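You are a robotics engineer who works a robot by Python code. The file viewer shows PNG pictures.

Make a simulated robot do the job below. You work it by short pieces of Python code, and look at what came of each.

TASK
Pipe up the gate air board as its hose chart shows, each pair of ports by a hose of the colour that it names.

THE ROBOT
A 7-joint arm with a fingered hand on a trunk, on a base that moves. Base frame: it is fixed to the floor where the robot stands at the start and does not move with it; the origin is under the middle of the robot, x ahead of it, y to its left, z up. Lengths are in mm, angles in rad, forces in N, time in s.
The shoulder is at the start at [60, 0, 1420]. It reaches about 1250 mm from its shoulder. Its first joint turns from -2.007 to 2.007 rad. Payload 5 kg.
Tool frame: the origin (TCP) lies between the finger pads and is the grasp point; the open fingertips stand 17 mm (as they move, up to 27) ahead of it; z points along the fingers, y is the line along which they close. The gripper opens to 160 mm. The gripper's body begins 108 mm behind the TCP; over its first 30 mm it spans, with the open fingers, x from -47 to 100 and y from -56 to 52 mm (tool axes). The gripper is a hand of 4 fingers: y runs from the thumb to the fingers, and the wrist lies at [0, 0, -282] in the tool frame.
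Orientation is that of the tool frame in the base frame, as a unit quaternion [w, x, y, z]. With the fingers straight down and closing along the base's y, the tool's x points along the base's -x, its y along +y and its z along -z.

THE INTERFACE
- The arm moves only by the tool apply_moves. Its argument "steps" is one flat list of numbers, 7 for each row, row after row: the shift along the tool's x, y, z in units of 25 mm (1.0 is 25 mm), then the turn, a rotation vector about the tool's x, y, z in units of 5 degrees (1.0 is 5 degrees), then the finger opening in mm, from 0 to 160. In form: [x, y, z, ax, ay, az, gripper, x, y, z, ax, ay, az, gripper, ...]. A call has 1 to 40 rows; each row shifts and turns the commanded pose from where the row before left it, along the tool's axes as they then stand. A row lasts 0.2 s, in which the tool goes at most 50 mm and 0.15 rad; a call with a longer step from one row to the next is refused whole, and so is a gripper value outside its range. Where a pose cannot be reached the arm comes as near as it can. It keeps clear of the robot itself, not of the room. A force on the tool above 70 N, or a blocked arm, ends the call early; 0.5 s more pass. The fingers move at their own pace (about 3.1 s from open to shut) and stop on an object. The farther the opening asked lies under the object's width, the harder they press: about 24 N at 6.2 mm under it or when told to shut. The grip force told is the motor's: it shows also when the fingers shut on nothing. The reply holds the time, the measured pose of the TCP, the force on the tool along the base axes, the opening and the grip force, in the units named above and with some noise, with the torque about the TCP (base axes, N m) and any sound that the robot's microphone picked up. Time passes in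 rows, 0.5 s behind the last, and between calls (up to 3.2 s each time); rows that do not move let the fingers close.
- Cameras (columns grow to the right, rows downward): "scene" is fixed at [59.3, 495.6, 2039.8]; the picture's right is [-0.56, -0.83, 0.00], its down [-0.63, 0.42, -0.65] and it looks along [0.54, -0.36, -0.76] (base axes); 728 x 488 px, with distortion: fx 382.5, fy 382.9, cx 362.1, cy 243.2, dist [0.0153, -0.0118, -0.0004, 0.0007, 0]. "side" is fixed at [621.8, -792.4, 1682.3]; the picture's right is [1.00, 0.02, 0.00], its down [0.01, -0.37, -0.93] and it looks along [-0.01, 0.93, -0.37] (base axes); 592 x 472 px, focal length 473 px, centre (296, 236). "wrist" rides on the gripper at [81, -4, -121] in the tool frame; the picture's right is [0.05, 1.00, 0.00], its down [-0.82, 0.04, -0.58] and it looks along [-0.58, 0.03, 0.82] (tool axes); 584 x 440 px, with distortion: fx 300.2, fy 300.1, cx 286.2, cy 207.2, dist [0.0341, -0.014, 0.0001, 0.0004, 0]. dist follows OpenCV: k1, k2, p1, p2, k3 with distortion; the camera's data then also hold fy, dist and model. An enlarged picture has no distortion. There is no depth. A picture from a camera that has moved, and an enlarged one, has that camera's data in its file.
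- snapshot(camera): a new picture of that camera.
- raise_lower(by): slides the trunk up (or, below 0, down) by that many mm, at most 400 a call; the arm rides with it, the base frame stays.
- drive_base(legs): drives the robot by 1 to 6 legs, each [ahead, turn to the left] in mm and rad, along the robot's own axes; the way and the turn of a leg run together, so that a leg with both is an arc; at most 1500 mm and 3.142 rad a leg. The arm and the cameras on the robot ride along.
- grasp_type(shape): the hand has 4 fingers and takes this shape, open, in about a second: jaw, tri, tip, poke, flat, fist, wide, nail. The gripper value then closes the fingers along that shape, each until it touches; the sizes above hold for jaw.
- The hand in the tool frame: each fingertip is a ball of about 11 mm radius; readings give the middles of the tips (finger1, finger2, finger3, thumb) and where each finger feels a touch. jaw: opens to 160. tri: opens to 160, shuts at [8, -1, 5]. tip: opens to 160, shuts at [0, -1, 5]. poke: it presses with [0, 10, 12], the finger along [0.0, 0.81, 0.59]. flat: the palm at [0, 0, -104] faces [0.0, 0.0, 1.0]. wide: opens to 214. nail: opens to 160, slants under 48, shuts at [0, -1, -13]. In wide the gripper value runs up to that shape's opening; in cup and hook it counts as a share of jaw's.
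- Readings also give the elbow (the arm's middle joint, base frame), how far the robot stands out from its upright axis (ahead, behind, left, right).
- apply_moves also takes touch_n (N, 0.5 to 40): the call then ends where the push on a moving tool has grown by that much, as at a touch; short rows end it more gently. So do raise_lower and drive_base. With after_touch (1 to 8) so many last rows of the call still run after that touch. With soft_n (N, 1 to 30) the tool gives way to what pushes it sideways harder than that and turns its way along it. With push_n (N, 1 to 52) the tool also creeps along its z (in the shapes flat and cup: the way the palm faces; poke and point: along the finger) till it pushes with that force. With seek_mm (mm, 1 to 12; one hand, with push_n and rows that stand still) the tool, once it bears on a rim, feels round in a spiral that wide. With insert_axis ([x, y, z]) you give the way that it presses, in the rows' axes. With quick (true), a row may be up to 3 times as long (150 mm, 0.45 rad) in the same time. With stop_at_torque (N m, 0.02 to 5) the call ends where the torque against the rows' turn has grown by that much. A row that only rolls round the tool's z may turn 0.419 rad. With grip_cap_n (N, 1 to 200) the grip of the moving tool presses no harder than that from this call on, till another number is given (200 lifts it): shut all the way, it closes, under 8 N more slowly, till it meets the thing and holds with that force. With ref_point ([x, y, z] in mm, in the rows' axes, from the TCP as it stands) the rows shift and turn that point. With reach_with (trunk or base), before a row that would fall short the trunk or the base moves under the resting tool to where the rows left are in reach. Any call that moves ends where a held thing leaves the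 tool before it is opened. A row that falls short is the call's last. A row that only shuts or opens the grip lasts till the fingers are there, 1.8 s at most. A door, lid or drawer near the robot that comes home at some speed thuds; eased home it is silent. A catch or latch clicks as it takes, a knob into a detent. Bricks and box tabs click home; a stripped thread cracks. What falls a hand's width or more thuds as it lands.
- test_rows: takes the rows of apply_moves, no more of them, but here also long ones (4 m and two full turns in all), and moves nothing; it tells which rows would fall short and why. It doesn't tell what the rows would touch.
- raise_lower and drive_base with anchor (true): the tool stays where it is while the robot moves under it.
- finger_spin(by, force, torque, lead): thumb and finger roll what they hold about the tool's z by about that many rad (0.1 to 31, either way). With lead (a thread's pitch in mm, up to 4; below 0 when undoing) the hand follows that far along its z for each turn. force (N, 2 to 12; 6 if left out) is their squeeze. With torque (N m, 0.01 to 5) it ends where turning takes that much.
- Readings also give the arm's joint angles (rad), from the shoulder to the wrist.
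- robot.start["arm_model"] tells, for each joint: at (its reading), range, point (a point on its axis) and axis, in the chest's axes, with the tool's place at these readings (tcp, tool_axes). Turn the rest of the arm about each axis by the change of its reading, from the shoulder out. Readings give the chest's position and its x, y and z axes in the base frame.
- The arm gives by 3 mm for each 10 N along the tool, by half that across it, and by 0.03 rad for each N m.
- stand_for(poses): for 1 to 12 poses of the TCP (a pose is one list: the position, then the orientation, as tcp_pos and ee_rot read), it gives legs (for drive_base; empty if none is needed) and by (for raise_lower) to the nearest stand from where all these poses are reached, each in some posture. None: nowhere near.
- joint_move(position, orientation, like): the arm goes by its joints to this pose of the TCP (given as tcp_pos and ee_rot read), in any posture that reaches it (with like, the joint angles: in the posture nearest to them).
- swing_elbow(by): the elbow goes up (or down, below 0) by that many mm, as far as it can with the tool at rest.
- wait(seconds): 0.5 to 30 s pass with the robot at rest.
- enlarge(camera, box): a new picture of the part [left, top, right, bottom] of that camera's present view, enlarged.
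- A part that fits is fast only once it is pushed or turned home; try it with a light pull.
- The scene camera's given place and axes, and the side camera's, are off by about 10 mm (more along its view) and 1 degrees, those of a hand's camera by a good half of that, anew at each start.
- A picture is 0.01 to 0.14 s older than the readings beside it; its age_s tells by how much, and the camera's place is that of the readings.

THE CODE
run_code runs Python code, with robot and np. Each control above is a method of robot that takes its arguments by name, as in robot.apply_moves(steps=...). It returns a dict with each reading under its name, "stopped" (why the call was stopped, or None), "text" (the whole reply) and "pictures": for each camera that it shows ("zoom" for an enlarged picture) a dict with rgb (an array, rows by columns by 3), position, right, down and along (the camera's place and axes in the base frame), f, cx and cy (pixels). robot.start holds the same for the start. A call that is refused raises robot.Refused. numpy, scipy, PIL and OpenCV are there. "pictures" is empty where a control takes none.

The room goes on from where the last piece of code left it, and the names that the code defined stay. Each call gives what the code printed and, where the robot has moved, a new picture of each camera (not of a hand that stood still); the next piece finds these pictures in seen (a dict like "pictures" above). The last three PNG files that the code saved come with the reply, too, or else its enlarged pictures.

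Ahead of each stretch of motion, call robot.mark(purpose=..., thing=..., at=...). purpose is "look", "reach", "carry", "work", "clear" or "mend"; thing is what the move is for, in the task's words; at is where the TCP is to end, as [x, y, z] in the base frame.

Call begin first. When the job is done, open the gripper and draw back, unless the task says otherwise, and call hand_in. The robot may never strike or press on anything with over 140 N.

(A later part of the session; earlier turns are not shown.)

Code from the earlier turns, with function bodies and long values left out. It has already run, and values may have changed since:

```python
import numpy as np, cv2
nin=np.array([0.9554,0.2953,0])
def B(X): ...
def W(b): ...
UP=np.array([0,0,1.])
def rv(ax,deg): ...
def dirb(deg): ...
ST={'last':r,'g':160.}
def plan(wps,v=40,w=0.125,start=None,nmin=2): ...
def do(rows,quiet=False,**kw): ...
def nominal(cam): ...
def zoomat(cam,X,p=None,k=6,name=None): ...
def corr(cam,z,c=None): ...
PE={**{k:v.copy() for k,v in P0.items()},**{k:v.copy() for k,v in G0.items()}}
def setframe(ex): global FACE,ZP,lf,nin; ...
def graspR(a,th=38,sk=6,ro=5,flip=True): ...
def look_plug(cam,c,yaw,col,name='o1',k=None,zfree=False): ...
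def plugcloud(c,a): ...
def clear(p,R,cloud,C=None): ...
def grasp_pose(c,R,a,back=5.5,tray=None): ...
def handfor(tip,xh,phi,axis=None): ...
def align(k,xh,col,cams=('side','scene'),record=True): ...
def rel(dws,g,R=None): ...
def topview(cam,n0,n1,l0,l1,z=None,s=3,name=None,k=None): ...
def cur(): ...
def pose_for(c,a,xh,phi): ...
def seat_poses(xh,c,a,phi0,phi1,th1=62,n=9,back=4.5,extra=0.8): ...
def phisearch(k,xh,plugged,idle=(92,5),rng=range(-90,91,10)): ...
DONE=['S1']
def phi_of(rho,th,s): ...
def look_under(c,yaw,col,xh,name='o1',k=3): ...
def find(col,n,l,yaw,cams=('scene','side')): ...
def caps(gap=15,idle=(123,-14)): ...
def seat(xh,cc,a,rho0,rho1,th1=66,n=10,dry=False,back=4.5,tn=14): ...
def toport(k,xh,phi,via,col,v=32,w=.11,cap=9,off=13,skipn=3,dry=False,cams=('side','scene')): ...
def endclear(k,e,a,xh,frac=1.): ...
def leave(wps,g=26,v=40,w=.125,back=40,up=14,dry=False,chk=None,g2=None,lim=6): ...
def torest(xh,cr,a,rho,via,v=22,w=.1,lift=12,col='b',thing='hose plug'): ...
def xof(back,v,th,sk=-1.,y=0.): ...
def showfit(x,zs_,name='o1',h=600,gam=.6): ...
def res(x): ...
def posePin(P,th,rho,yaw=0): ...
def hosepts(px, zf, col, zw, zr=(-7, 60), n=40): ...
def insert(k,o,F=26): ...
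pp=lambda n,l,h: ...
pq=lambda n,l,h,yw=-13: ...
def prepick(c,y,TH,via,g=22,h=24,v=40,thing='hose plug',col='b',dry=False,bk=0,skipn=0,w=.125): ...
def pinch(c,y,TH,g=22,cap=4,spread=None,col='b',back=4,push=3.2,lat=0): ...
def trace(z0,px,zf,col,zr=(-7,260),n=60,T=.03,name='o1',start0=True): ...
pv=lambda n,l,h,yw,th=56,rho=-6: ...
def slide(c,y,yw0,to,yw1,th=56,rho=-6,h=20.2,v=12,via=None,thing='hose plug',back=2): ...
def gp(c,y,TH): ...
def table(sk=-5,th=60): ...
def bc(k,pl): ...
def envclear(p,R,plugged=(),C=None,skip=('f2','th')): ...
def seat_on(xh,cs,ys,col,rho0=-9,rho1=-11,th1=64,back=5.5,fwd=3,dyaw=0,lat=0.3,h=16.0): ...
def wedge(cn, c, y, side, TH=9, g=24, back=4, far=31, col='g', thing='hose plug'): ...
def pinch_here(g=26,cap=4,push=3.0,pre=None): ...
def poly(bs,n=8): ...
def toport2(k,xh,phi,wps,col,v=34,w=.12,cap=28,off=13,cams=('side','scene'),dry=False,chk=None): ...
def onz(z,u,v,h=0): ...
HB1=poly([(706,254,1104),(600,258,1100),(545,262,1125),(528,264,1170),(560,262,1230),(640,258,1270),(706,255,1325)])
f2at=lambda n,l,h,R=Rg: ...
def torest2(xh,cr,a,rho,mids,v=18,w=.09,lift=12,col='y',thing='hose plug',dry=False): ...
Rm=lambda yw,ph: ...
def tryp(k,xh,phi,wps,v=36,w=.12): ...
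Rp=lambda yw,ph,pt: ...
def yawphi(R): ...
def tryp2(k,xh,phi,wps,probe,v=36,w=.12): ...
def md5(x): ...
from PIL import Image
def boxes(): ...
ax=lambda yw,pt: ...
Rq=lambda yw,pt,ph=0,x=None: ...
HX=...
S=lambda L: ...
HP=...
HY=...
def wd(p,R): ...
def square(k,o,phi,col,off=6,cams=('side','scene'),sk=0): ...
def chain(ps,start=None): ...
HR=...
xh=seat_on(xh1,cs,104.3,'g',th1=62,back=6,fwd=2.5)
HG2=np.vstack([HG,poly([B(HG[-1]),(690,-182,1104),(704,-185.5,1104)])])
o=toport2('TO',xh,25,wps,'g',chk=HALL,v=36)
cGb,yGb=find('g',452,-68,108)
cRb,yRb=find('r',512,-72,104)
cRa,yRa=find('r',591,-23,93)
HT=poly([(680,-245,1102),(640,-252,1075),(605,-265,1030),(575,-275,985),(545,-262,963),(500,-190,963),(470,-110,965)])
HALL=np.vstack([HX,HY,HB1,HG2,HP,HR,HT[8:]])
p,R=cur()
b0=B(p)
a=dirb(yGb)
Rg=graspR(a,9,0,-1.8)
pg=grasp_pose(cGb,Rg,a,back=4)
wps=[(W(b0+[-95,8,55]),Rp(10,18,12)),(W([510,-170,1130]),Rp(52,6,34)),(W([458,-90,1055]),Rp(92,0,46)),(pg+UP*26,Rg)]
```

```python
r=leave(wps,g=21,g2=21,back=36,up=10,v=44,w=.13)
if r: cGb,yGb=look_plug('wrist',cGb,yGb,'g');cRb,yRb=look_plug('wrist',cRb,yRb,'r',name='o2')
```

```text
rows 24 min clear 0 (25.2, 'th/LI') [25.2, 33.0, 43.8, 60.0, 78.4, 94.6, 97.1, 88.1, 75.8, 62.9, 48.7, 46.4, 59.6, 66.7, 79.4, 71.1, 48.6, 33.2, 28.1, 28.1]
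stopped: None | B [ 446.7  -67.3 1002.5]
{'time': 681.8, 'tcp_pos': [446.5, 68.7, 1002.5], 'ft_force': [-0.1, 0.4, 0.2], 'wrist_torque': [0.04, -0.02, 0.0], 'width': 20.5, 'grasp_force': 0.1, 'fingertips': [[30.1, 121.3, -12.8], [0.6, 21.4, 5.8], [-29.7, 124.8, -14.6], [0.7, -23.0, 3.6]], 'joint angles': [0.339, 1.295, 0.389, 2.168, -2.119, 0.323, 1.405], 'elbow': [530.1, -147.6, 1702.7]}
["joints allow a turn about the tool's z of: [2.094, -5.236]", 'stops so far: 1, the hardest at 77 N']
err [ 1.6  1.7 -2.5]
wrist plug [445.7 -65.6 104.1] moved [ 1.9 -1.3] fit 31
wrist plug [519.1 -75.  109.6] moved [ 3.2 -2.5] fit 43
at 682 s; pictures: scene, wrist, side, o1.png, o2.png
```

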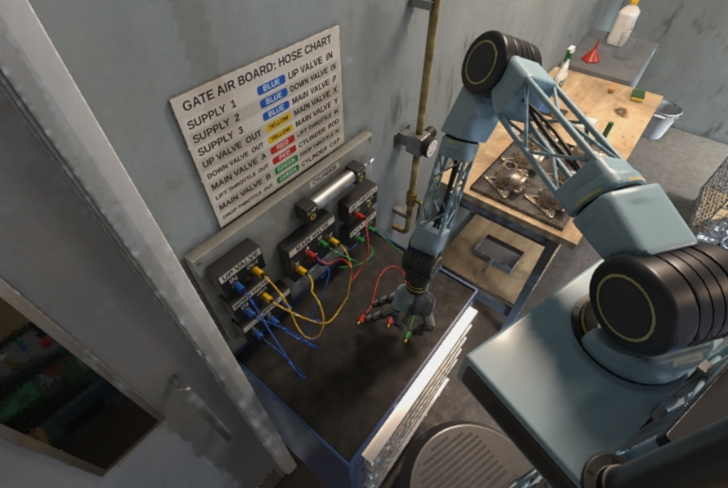

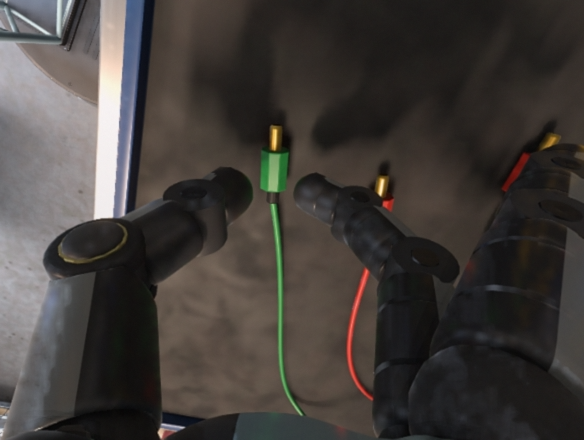

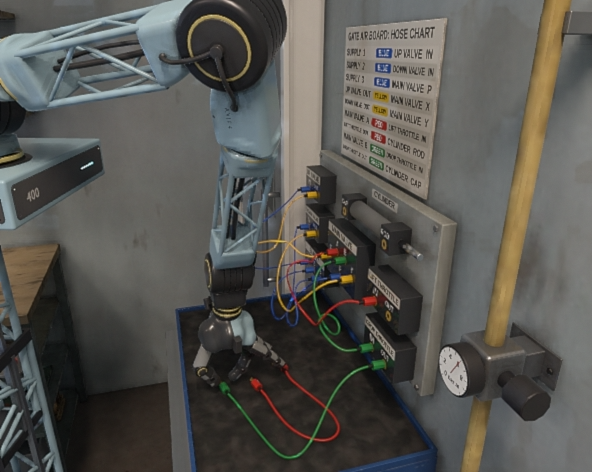

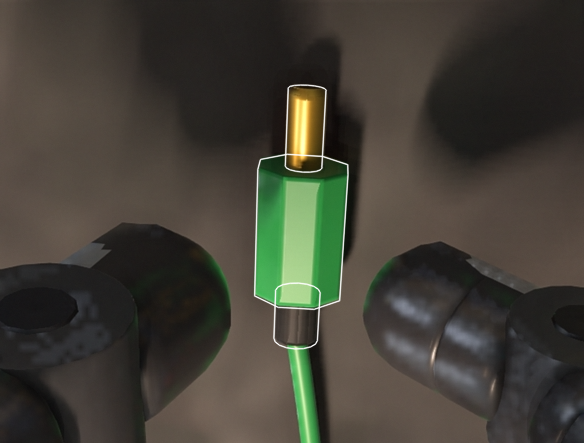

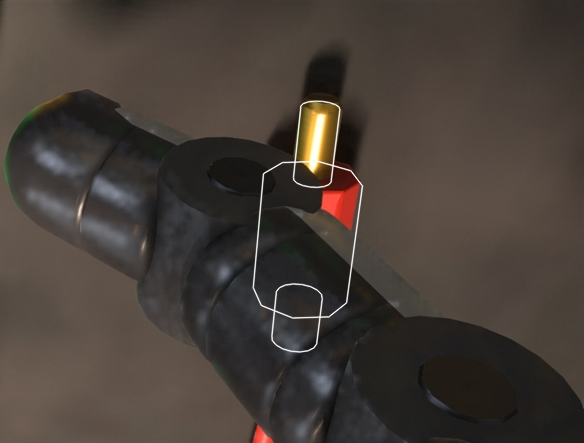

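```python
cRb=W([517.7,-74.2,ZP]);yRb=106.8
xp=np.array([1.,0,11.5,8,-2.5,0]);xe_=xof(5.8,0,57,sk=-3)
phisearch('CAP',xe_,DONE,idle=(94,4.5),rng=range(-70,61,10))
def chain2(cs,ys,k,phi,tail,pg,Rg):
    a_=dirb(ys);cc=cs+UP*16;ph=pose_for(cc+UP*7,a_,xp,-9);sp,_=seat_poses(xp,cc,a_,phi_of(-9,8,-2.5),phi_of(-11,62,-2.5),th1=62,n=10,back=5.8)
    pi,Ri=handfor(PE[k]-nin*13,xe_,phi);tl=[(W(b),handfor(np.zeros(3),xe_,f,axis=dirb(y))[1]@rv(np.array([0,1.,0]),-pt)) for b,y,f,pt in tail]
    ps=[(pg,Rg),ph]+sp+plan([(sp[-1][0]+UP*26,sp[-1][1])]+tl+[(pi-nin*22,Ri),(pi+nin*28,Ri)],44,.14,start=sp[-1])
    return len(ps),chain(ps),min(round(wd(*x)) for x in ps)
CH=np.array(ST['last']['chest position']);Rg=graspR(dirb(yGb),9,0,-1.8);pg=grasp_pose(cGb,Rg,dirb(yGb),back=4)
for tail in ([([505,-90,1100],80,-8,15),([560,-60,1260],50,-18,20),([640,-15,1345],18,-34,10)],[([505,-90,1100],80,-8,0),([570,-70,1260],58,-18,0),([650,-15,1345],22,-34,0)]):
    print(chain2(cRb,yRb,'CAP',-40,tail,pg,Rg))
```

```text
CAP -70:28(th/cap) -60:28(th/cap) -50:29(th/cap) -40:30(th/cap) -30:22(f1/tube) -20:10(f1/tube) -10:2(f1/tube) 0:2(f1/tube) 10:2(f1/tube) 20:6(f1/tube) 30:12(f1/main) 40:-2(f1/main) 50:-8(f1/main) 60:-8(f1/main)
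(31, 'would fall short: row 25 (row 25: joint 4 at its end (1 is at the shoulder); short by 10.0 mm and 0.052 rad; another posture of the arm reaches the last pose; with reach_with the robot looks for a place from which the rows are in reach) fingertips at the last ', 357)
(33, 'every row is in reach fingertips at the last pose, as now bent (base frame): [[712.0, 135.0, 1443.0], [697.0, 195.0, 1356.0], [687.0, 97.0, 1404.0], [687.0, 230.0, 1331.0]]', 366)
at 682 s; pictures: scene, wrist, side
```

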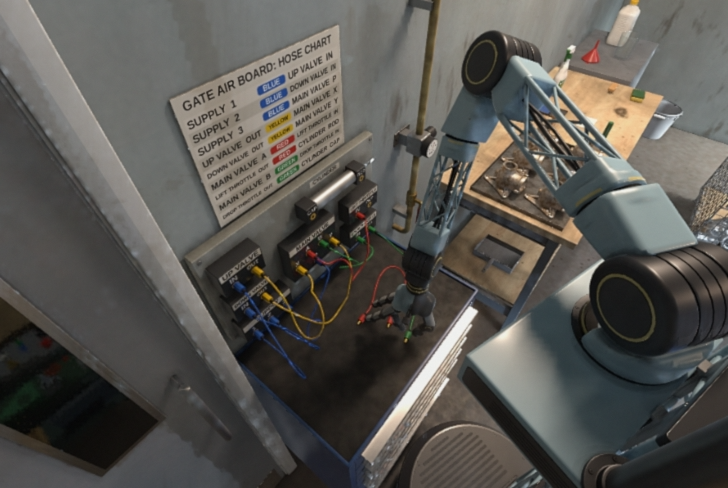

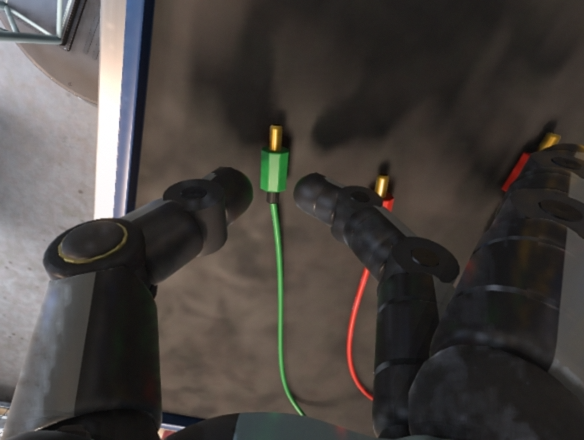

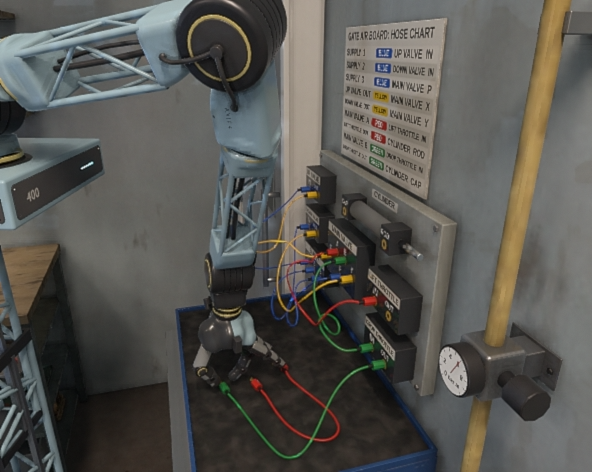

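```python
def pinch_here(g=26,cap=4,push=3.0,pre=None):
    p,R=cur();dn=[float(x) for x in R.T@(-UP)]
    rows=(rel(pre,g,R) if pre else [])+[0,0,0,0,0,0,g]*(4-len(pre or []))+[0,0,0,0,0,0,0]*5
    return do(rows,push_n=push,insert_axis=dn,grip_cap_n=cap)
robot.mark(purpose='reach',thing='green hose plug for CYLINDER CAP',at=[float(x) for x in pg])
xh=pinch(cGb,yGb,8,g=21,col='g',back=3.5,push=3,cap=4.3)
```

```text
down [447.4 -67.  981.8] [-0.2, -0.3, 1.7] []
stopped: None | B [446.  -67.7 979. ]
{'time': 685.7, 'tcp_pos': [445.9, 68.1, 979.0], 'ft_force': [0.9, 0.1, 3.1], 'wrist_torque': [0.0, -0.01, 0.0], 'width': 10.9, 'grasp_force': 4.4, 'fingertips': [[30.3, 107.1, -1.9], [0.2, 14.3, 5.5], [-30.2, 106.0, -1.0], [0.3, -17.9, 4.5]], 'joint angles': [0.318, 1.342, 0.377, 2.126, -2.107, 0.339, 1.398], 'elbow': [536.4, -138.4, 1679.4]}
['mean force: [0.48, 0.32, 1.83]', 'touch: [-, [-1.2, 8.8, 8.5], -, [-0.6, -9.0, 8.8]]', "joints allow a turn about the tool's z of: [2.094, -5.236]", 'stops so far: 1, the hardest at 77 N']
x0 [ 1.2  0.  10.2  8.   0.   0. ]
in hand [ 1.7 -0.9 11.2  7.7 -0.1  5.7] fit 128 tip [437.8 -40.4 967.5] pitch 0.4 yaw 104.4
at 686 s; pictures: scene, wrist, side, o1.png
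```

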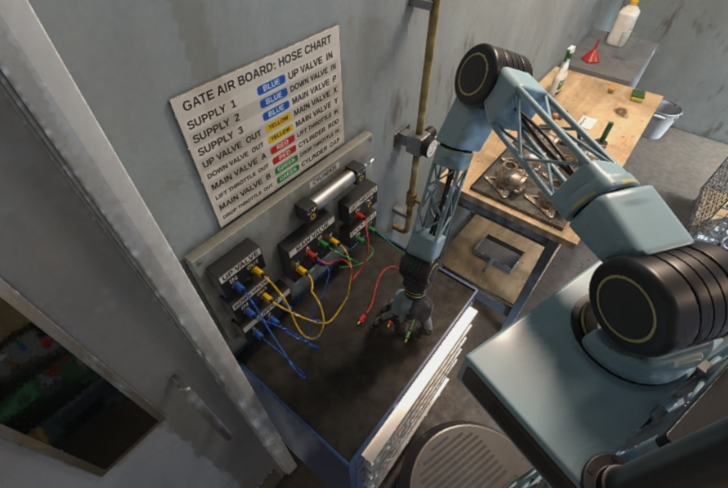

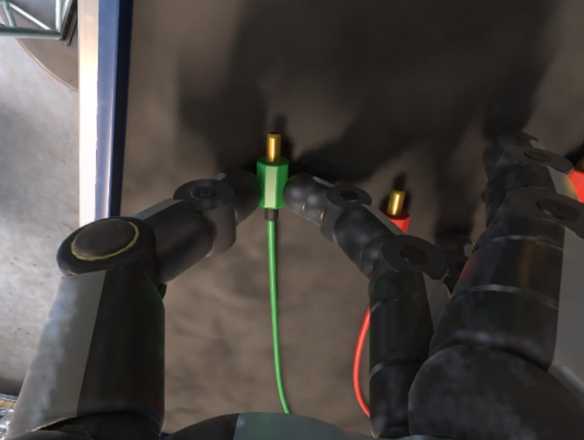

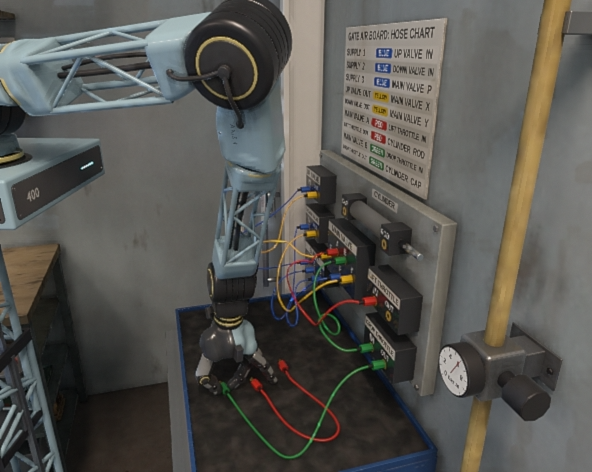

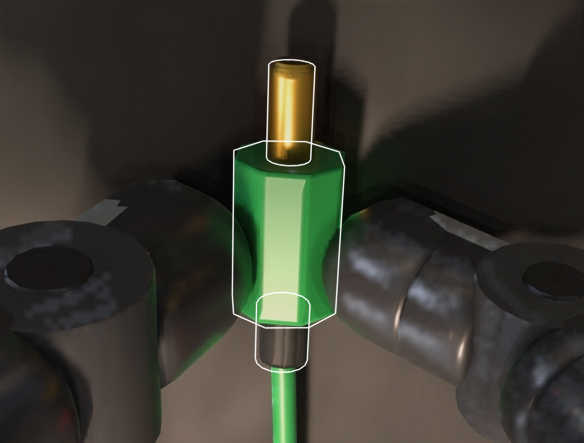

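```python
xh1=torest2(xh,cRb+dirb(yRb)*2+UP*16.4,dirb(yRb),-9,[([455,-68,1003],.4,0),([498,-73,1008],.9,0)],col='g',thing='green hose plug',v=16)
if xh1 is not None: cs,ys2=look_under(cRb,yRb,'r',xh1,name='o2')
```

```text
11 min 2 (17.8, 'f1/tray')
stopped: None | B [ 518.6  -74.7 1003.3]
{'time': 688.0, 'tcp_pos': [517.3, 83.0, 1003.3], 'ft_force': [-0.7, 0.7, 0.0], 'wrist_torque': [-0.03, -0.01, 0.01], 'width': 8.3, 'grasp_force': 4.1, 'fingertips': [[30.1, 104.6, -0.2], [0.2, 12.9, 5.8], [-29.7, 103.9, -0.4], [0.0, -15.5, 4.3]], 'joint angles': [0.457, 1.347, 0.494, 2.105, -2.318, 0.38, 1.422], 'elbow': [513.3, -199.3, 1680.1]}
['touch: [-, [-1.1, 5.5, 9.0], -, [-0.7, -7.2, 8.6]]', "joints allow a turn about the tool's z of: [2.269, -5.061]", 'stops so far: 1, the hardest at 77 N']
in hand [ 2.9 -1.  12.3 11.7 -1.6  7.1] fit 78 tip [510.5 -46.6 989.7] pitch -4.1 yaw 107.2
under [518.6 -74.2 106.8] moved [ 0.9 -0. ] fit 5 held [518.1 -71.1 991.6]
at 688 s; pictures: scene, wrist, side, o1.png, o2.png
```

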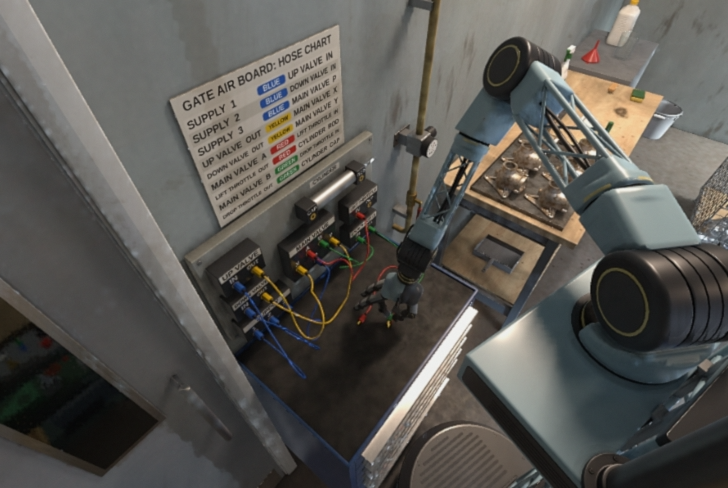

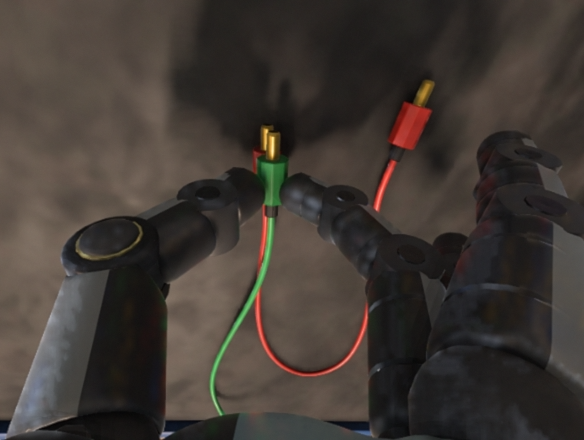

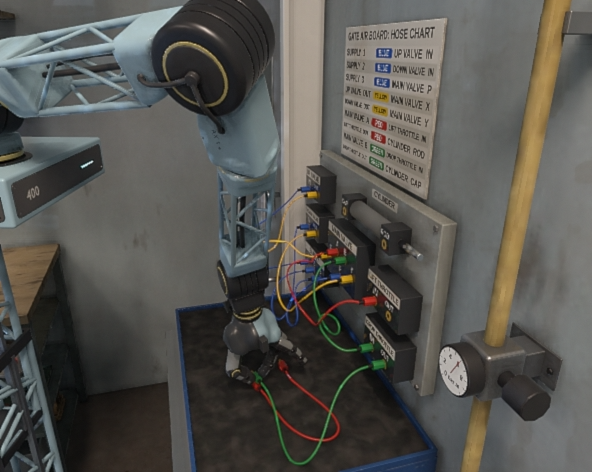

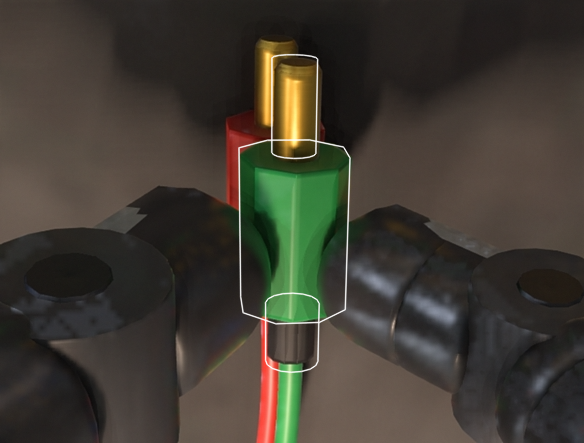

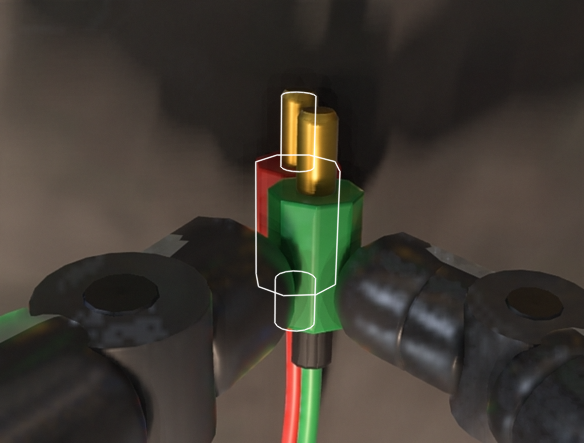

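```python
xh1[:4]=[3.2,-.8,13,9]
xh=seat_on(xh1,cs,106.8,'g',th1=60,back=5.8,fwd=2.5)
```

```text
low {'f2': 16.2, 'th': 8.0, 'f1': 68.5, 'f3': 17.3, 'cam': 115.2, 'palm': 32.0} env (np.float64(31.9), 'palm', 'tray') (np.float64(50.4), 'f1', 'tray')
stopped: None | B [519.2 -81.5 985.5]
{'time': 691.9, 'tcp_pos': [519.9, 76.7, 985.5], 'ft_force': [1.0, 0.1, -0.6], 'wrist_torque': [-0.01, -0.01, -0.01], 'width': 8.1, 'grasp_force': 1.4, 'fingertips': [[29.1, 115.4, -6.8], [0.3, 14.6, 7.1], [-30.7, 115.3, -6.5], [0.6, -17.3, 3.9]], 'joint angles': [0.377, 1.531, 0.145, 1.532, -2.485, -1.031, 1.531], 'elbow': [528.0, -179.6, 1574.3]}
['touch: [-, [-0.1, 9.4, 6.0], -, [0.3, -6.3, 4.4]]', "joints allow a turn about the tool's z of: [1.745, -4.712]", 'stops so far: 1, the hardest at 77 N']
in hand [ 3.4  0.7  9.4 51.3 -2.  -0.8] fit 25 tip [509.  -50.  987.1] pitch 8.6 yaw 108.2
at 692 s; pictures: scene, wrist, side, o1.png
```

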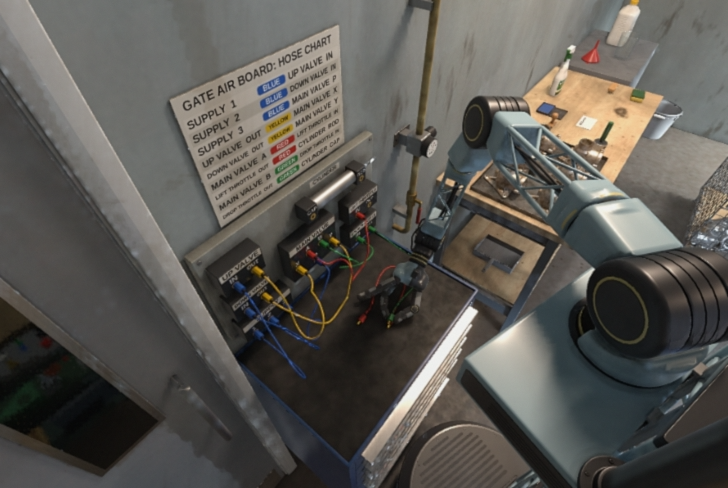

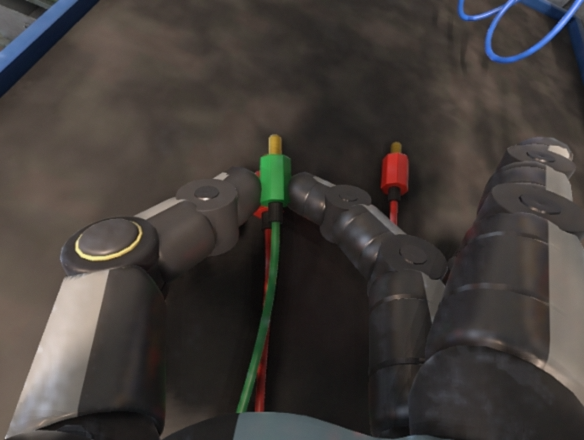

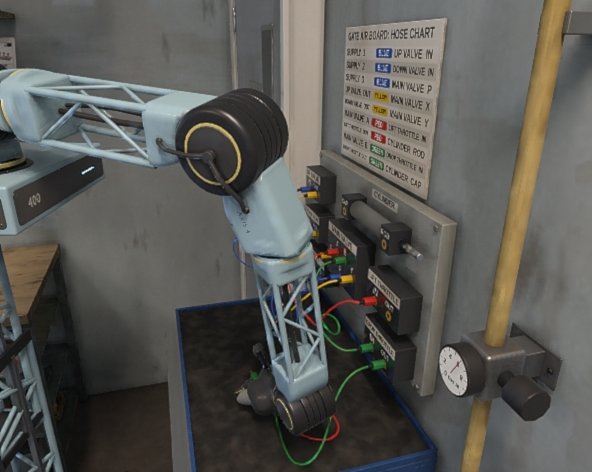

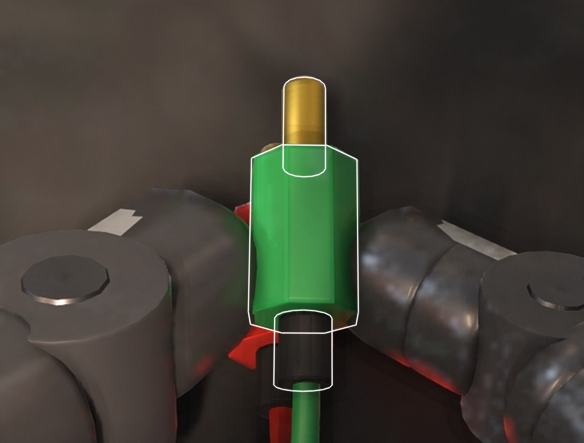

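```python
HALL=np.vstack([HX,HY,HB1,HG2,HP,HR]);p,R=cur();CH=np.array(ST['last']['chest position'])
phisearch('CAP',xh,DONE,idle=(94,4.5),rng=range(-60,-19,10))
wps=[(p+W([0,-2,26]),R),(W([510,-105,1105]),Rp(80,-10,0)),(W([575,-85,1265]),Rp(56,-20,0)),(W([648,-22,1348]),Rp(20,-35,0))]
print(tryp('CAP',xh,-40,wps));toport2('CAP',xh,-40,wps,'g',dry=True,chk=HALL,v=36)
pi,Ri=handfor(PE['CAP']-nin*13,xh,-40);ps=plan(wps+[(pi-nin*22,Ri),(pi,Ri)],36,.12);print([round(wd(*x)) for x in ps]);print([round(np.linalg.norm(a_-(PE['TO']-nin*34))) for a_,b_ in ps])
```

```text
CAP -60:27(th/cap) -50:28(th/cap) -40:30(th/cap) -30:22(f1/tube) -20:8(f1/tube)
(22, 'every row is in reach fingertips at the last pose, as now bent (base frame): [[720.0, 147.0, 1440.0], [699.0, ')
21 min 20 (30.7, 'th/cap') [12.6, 36.4, 58.5, 62.8, 59.4, 63.7, 58.4, 49.5, 40.5, 54.9, 72.6, 73.2, 64.3, 56.9, 55.0, 56.1, 56.8, 59.0, 55.6, 39.5, 30.7]
hose [59.7, 49.5, 41.1, 39.0, 37.3, 36.5, 38.1, 36.9, 40.3, 51.2, 70.7, 83.9, 82.6, 85.1, 90.1, 93.5, 93.6, 94.0, 95.0, 94.0, 93.1]
every row is in reach
fingertips at the last pose, as now bent (base frame): [[692.0, 138.0, 1440.0], [670.0, 194.0, 1354.0], [664.0, 100.0, 1403.0], [661.0, 218.0, 1336.0]]
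[748, 727, 689, 653, 617, 578, 543, 510, 480, 454, 428, 400, 377, 362, 357, 361, 374, 393, 421, 440, 448]
[270, 260, 252, 246, 243, 241, 240, 240, 245, 255, 266, 280, 296, 312, 326, 335, 339, 342, 345, 344, 344]
at 692 s; pictures: scene, wrist, side
```

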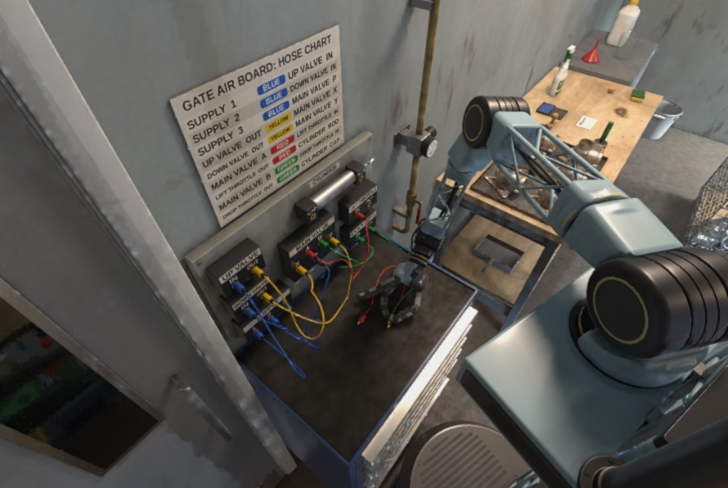

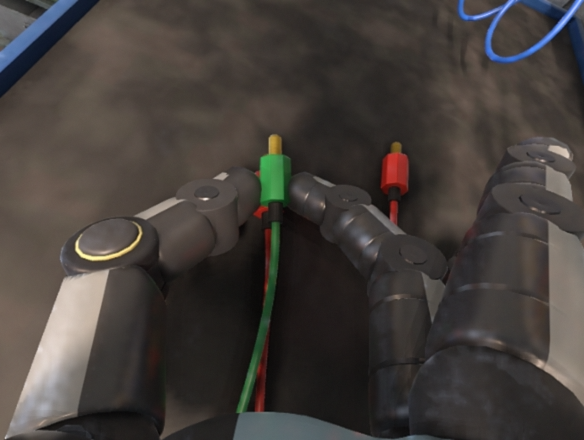

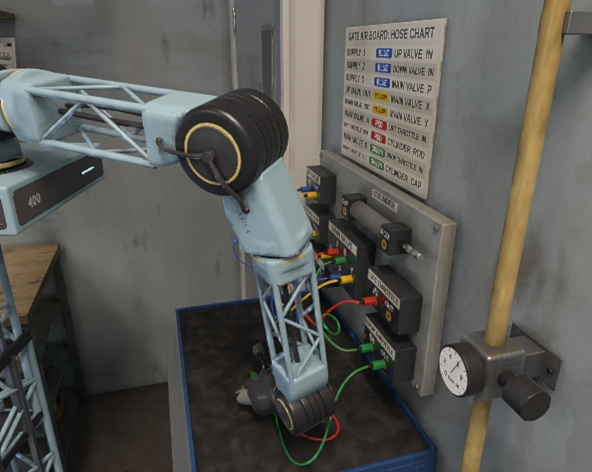

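```python
o=toport2('CAP',xh,-40,wps,'g',v=36)
```

```text
21 min 20 (30.7, 'th/cap') [12.6, 36.4, 58.5, 62.8, 59.4, 63.7, 58.4, 49.5, 40.5, 54.9, 72.6, 73.2, 64.3, 56.9, 55.0, 56.1, 56.8, 59.0, 55.6, 39.5, 30.7]
stopped: None | B [ 692.1    1.1 1347.7]
{'time': 696.6, 'tcp_pos': [660.4, 207.0, 1347.7], 'ft_force': [0.3, -0.6, 0.2], 'wrist_torque': [0.01, 0.02, 0.01], 'width': 7.3, 'grasp_force': 10.8, 'fingertips': [[29.5, 91.4, 5.3], [0.0, 14.6, 6.0], [-30.2, 93.7, 5.4], [-0.3, -16.2, 4.2]], 'joint angles': [-0.068, 0.874, 0.592, 2.346, 0.782, -1.356, 0.433], 'elbow': [463.9, 49.6, 1895.9]}
['touch: [-, [-0.7, 9.0, 5.5], -, [0.0, -6.4, 4.4]]', "joints allow a turn about the tool's z of: [3.665, -6.109]", 'stops so far: 1, the hardest at 77 N']
err [-0.1  4.7  0.4] [-0.45 -0.05 -0.1 ]
in hand [ 3.4  0.9 10.3 47.7 -3.4  0.8] fit 33 tip [ 726.6   -2.2 1345.6] pitch 1.9 yaw 3.2
wrist ring off [-0.8  0.7] q 0.66; side ring off [-0.1 -0.1] q 0.4; scene ring off [-0.2  0. ] q 0.67; side depth -0.6 score 0.51 lever 0.87; scene depth -4.4 score 0.53 lever 0.07; 
port - tip [13.2 -4.1 -1.3] depth shift -0.6
at 697 s; pictures: scene, wrist, side, o1.png, o2.png
```

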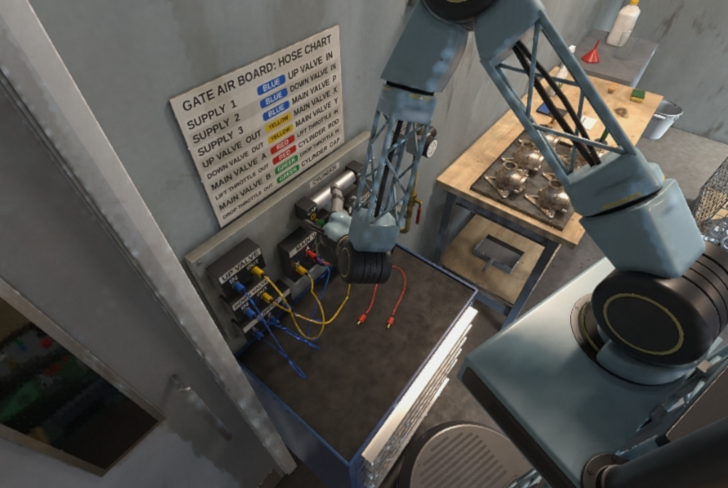

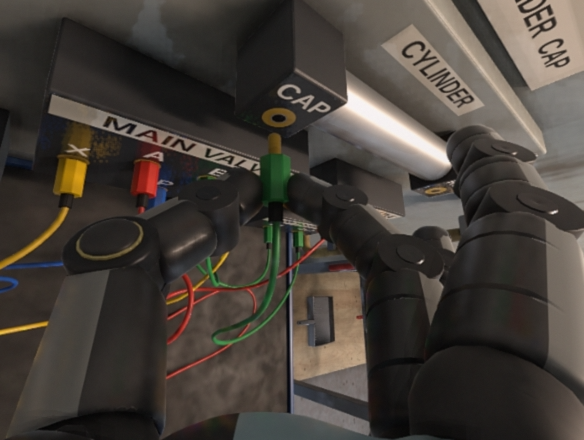

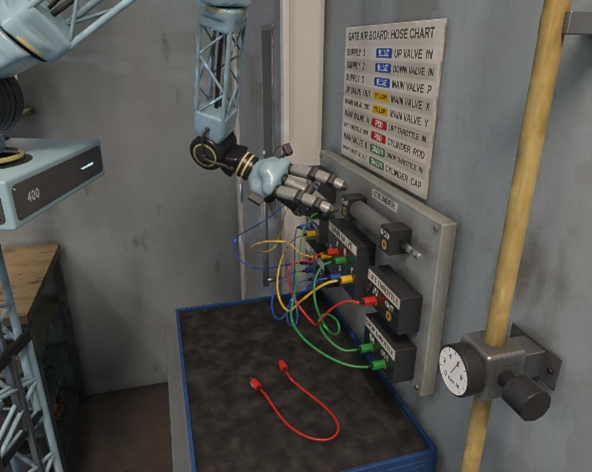

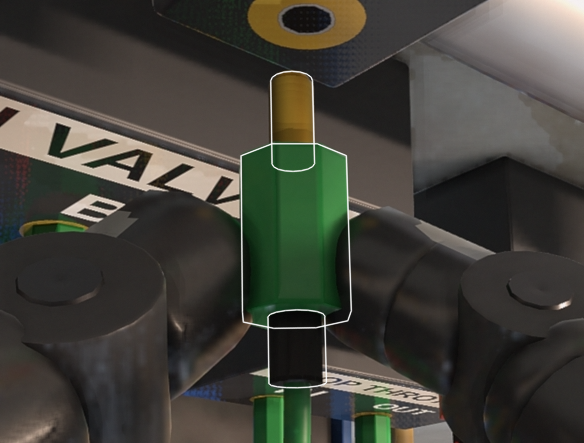

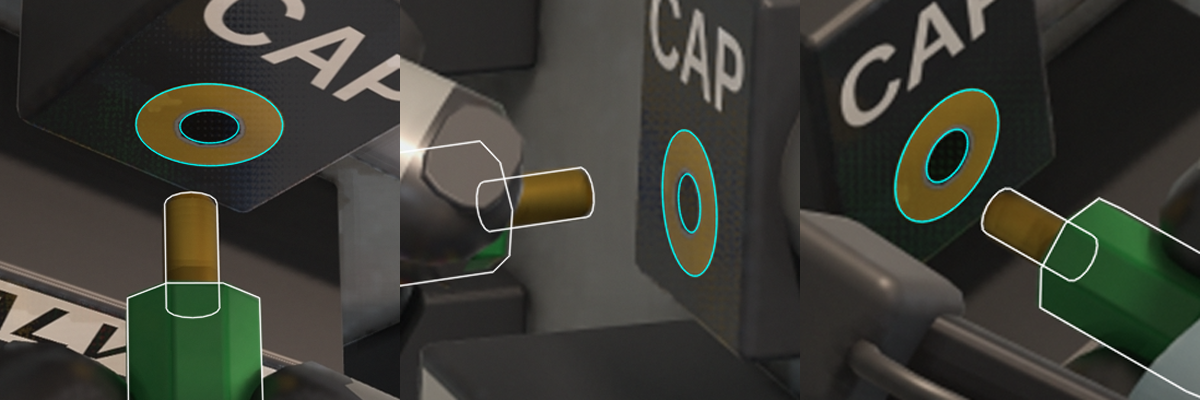

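```python
o=square('CAP',o,-40,'g',off=6.5)
```

```text
stopped: None | B [ 699.7   -2.4 1348. ]
{'time': 697.9, 'tcp_pos': [668.7, 205.9, 1348.0], 'ft_force': [0.1, 0.8, -0.6], 'wrist_torque': [0.0, 0.0, 0.02], 'width': 7.0, 'grasp_force': 11.3, 'fingertips': [[29.4, 93.7, 4.1], [0.0, 14.6, 6.0], [-30.4, 93.8, 4.1], [-0.3, -16.2, 4.2]], 'joint angles': [-0.058, 0.864, 0.614, 2.309, 0.857, -1.306, 0.412], 'elbow': [459.0, 45.9, 1903.3]}
['touch: [-, [0.2, 8.4, 5.6], -, [0.0, -7.1, 4.7]]', "joints allow a turn about the tool's z of: [3.491, -6.283]", 'stops so far: 1, the hardest at 77 N']
in hand [ 3.2  1.  11.9 38.6 -4.1  1.6] fit 49 tip [ 735.2   -4.5 1346.3] pitch 7.0 yaw 5.9
wrist ring off [-0.4  0.4] q 0.59; side ring off [-0.1 -0.2] q 0.31; scene ring off [-0.1  0. ] q 0.56; side depth 0.8 score 0.53 lever 0.94; scene depth -2.6 score 0.52 lever 0.06; 
port - tip [ 4.4 -1.1 -0.7] depth shift 0.8
at 698 s; pictures: scene, wrist, side, o1.png, o2.png
```

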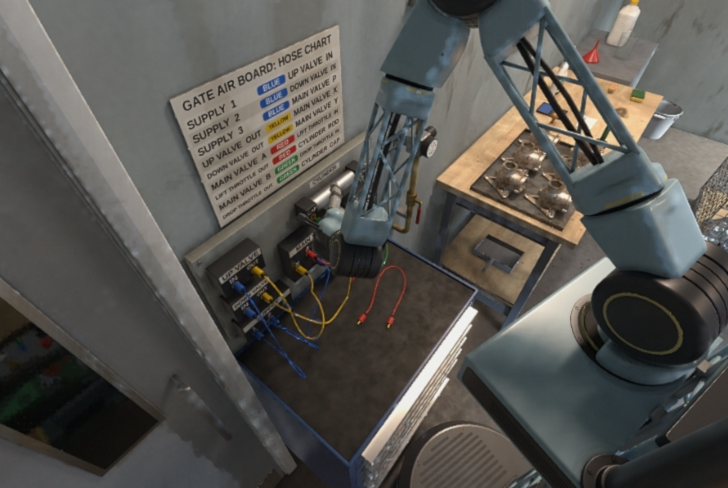

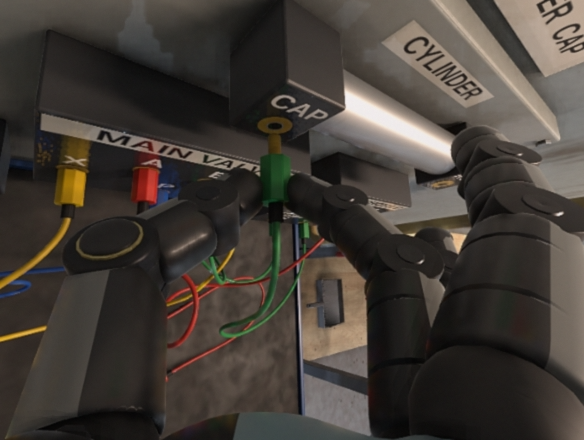

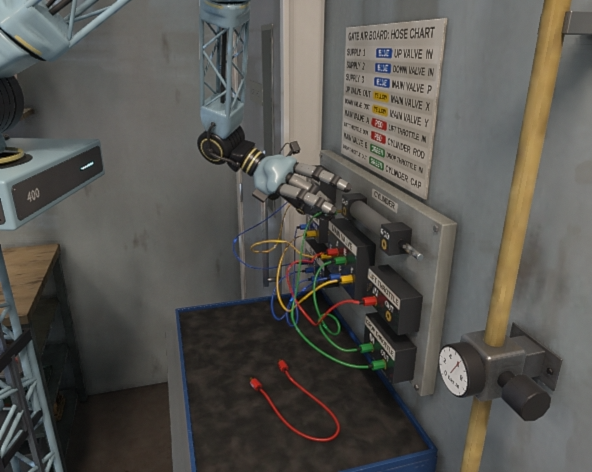

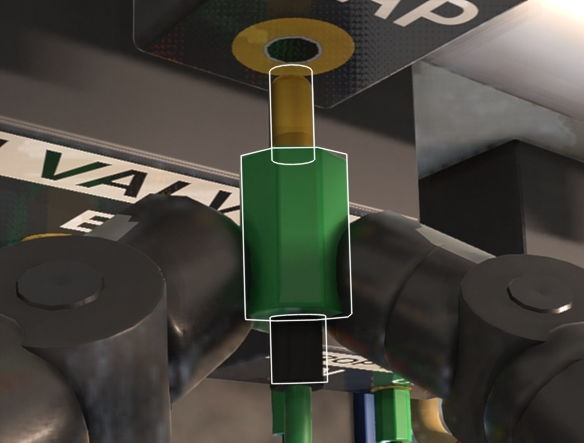

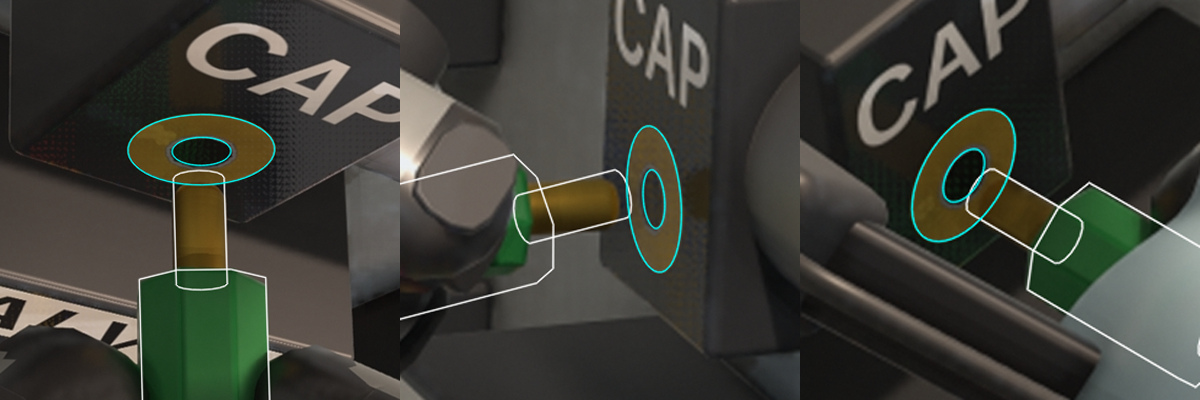

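```python
xh=np.array([3.4,.9,10.3,47.7,-3.4,.8]);e,a,dx=align('CAP',xh,'g',cams=('side',));o=(xh,e,a);print(np.degrees(np.arcsin(B(a)[1:])).round(1))
```

```text
wrist ring off [-0.4  0.4] q 0.59; side ring off [-0.1 -0.1] q 0.32; side depth -1.4 score 0.55 lever 0.87; 
port - tip [ 6.  -0.5 -0.1] depth shift -1.4
[0.  0.2]
at 698 s; pictures: o2.png
```

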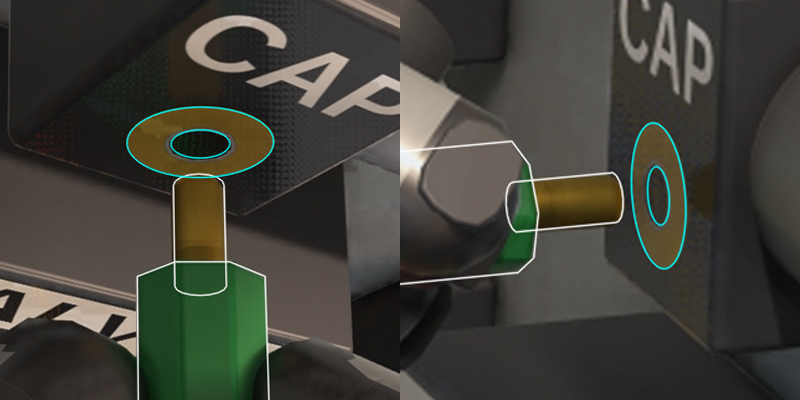

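```python
r=insert('CAP',o,F=22)
```

```text
{'f2': (6.7, 'cap'), 'th': (3.9, 'cap'), 'f1': (31.0, 'tube'), 'f3': (39.4, 'tube'), 'cam': (104.8, 'plate'), 'palm': (91.2, 'cap')}
stopped: stopped in row 11: the force on the tool changed by as much as was asked; the commanded pose now lies on the row's line, as far along as the tool got | B [ 714.8   -2.8 1346.8]
{'time': 700.8, 'tcp_pos': [683.3, 210.0, 1346.8], 'ft_force': [-1.2, -0.5, -1.1], 'wrist_torque': [0.03, -0.02, 0.02], 'width': 8.0, 'grasp_force': 23.9, 'fingertips': [[29.4, 93.7, 4.1], [-0.3, 13.9, 5.8], [-30.4, 93.8, 4.1], [-0.4, -14.6, 2.8]], 'joint angles': [-0.056, 0.866, 0.609, 2.276, 0.859, -1.279, 0.389], 'elbow': [460.1, 45.1, 1900.4]}
['touch: [-, [0.4, 9.1, 5.8], -, [0.0, -5.7, 3.4]]', "joints allow a turn about the tool's z of: [3.665, -6.283]", 'stops so far: 1, the hardest at 77 N', "stopped in row 11: the force on the tool changed by as much as was asked; the commanded pose now lies on the row's line, as far along as the tool got"]
stem in by 9.9
stopped: None | B [ 721.4   -1.7 1346.6]
{'time': 702.2, 'tcp_pos': [689.2, 213.0, 1346.6], 'ft_force': [-17.1, -6.2, -4.5], 'wrist_torque': [0.03, 0.01, -0.08], 'width': 9.0, 'grasp_force': 24.1, 'fingertips': [[29.7, 94.4, 5.2], [-0.3, 13.9, 5.8], [-30.4, 93.8, 4.1], [-0.4, -14.6, 2.8]], 'joint angles': [-0.058, 0.867, 0.607, 2.257, 0.867, -1.264, 0.37], 'elbow': [460.7, 45.7, 1900.5]}
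['mean force: [-10.48, -3.82, -2.53]', 'touch: [-, [-0.1, 9.0, 4.7], -, [0.4, -7.6, 3.6]]', "joints allow a turn about the tool's z of: [3.665, -6.283]", 'heard: snap', 'stops so far: 1, the hardest at 77 N']
['S1', 'S2', 'DI', 'UI', 'P', 'S3', 'Y', 'DO', 'B', 'TI', 'X', 'UO', 'A', 'LI', 'TO', 'CAP']
at 702 s; pictures: scene, wrist, side, o2.png
```

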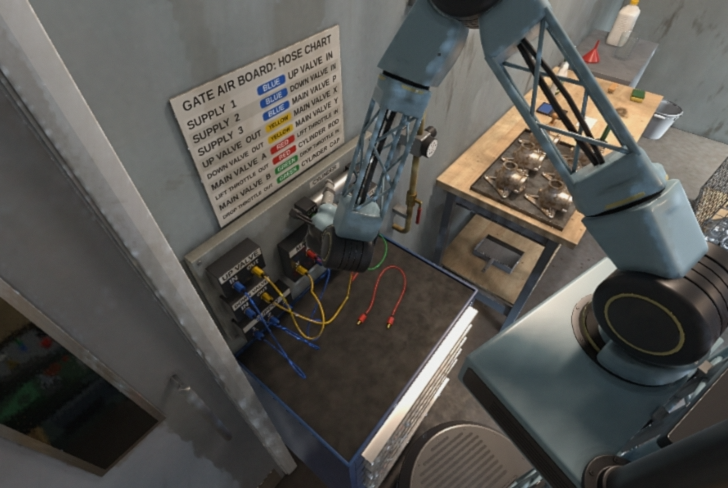

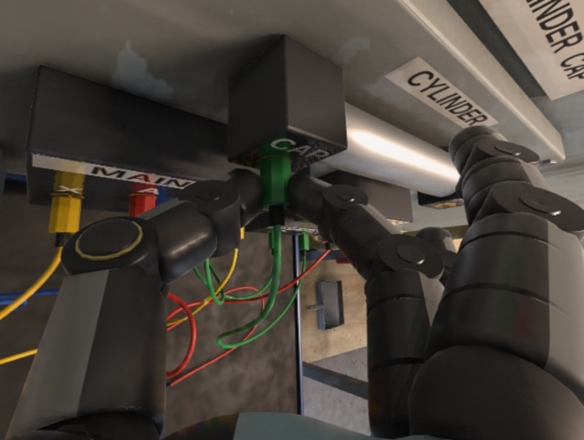

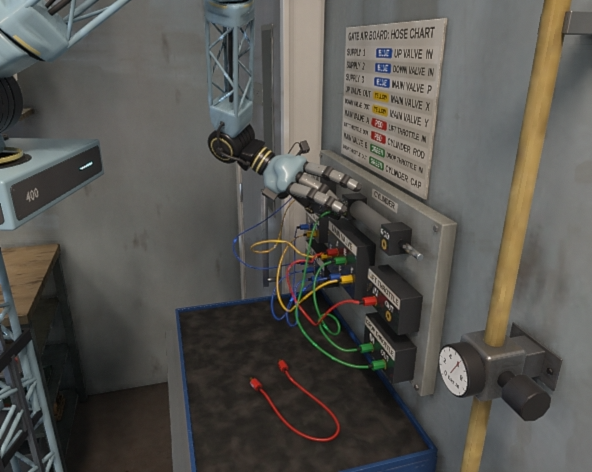

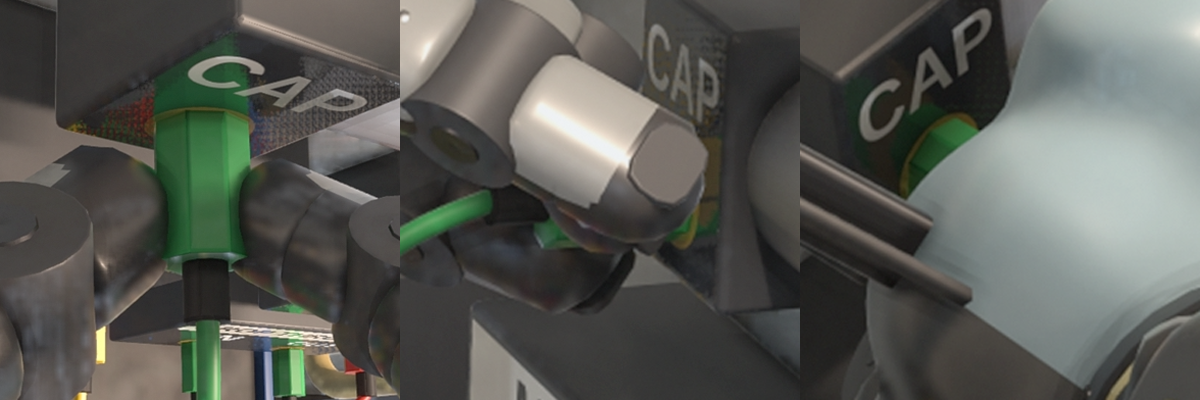

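```python
Xc=W([640,-130,1200])
zs2=corr('side',zoomat('side',Xc,corr('side',nominal('side')),k=2.4));zw=robot.snapshot(camera='wrist')['pictures']['wrist'];zw=corr('wrist',zw)
Image.fromarray(zs2['rgb']).save('o1.png')
cRb,yRb=find('r',518,-74,107);cRa,yRa=find('r',591.5,-23,94)
Image.fromarray(topview('scene',380,760,-360,60,s=2.2)).save('o2.png')
```

```text
scene plug [515.2 -71.  108.7] moved [-2.8  3. ] fit 64
side plug [515.  -71.7 107.8] moved [-3.   2.3] fit 36
scene plug [591.4 -23.4  94.3] moved [-0.1 -0.4] fit 53
side plug [591.4 -23.3  94.3] moved [-0.1 -0.3] fit 40
at 702 s; pictures: o1.png, o2.png
```

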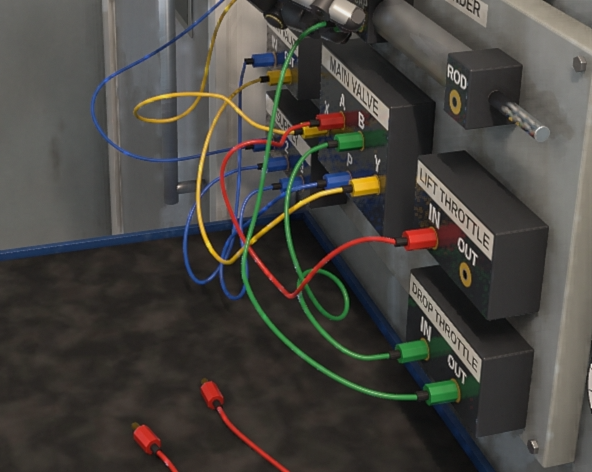

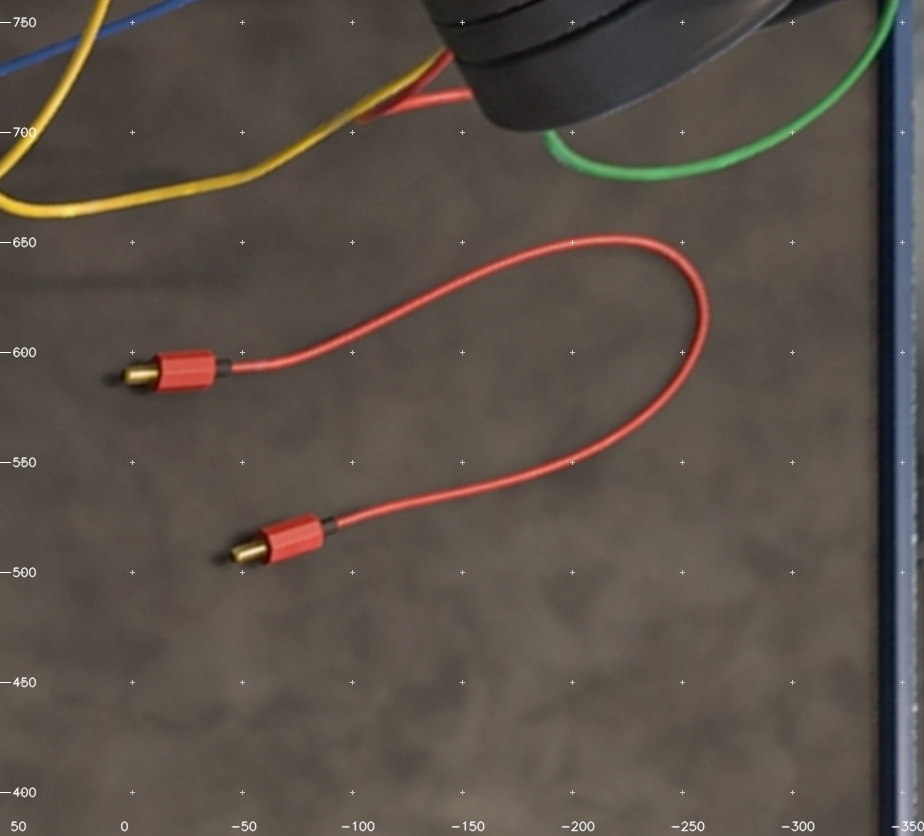

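```python
zsc=corr('scene',zoomat('scene',W([630,-130,1170]),corr('scene',nominal('scene')),k=4))
HC=trace(zs2,[(320,27),(290,55),(275,120),(263,180),(248,245),(250,290),(280,340),(330,378),(380,395),(416,397)],[zw,zsc],'g',zr=(110,385),start0=False,name='o1',n=50,T=.01)
print(np.array([B(x) for x in HC[::4]]).round(0).tolist())
```

```text
[[700.0, -7.0, 1345.0], [669.0, -18.0, 1324.0], [651.0, -40.0, 1298.0], [640.0, -57.0, 1267.0], [630.0, -68.0, 1235.0], [618.0, -77.0, 1201.0], [613.0, -73.0, 1159.0], [604.0, -113.0, 1144.0], [609.0, -147.0, 1129.0], [622.0, -182.0, 1119.0], [643.0, -211.0, 1111.0], [667.0, -233.0, 1108.0], [696.0, -245.0, 1106.0]]
at 702 s; pictures: none, as the robot has not moved
```

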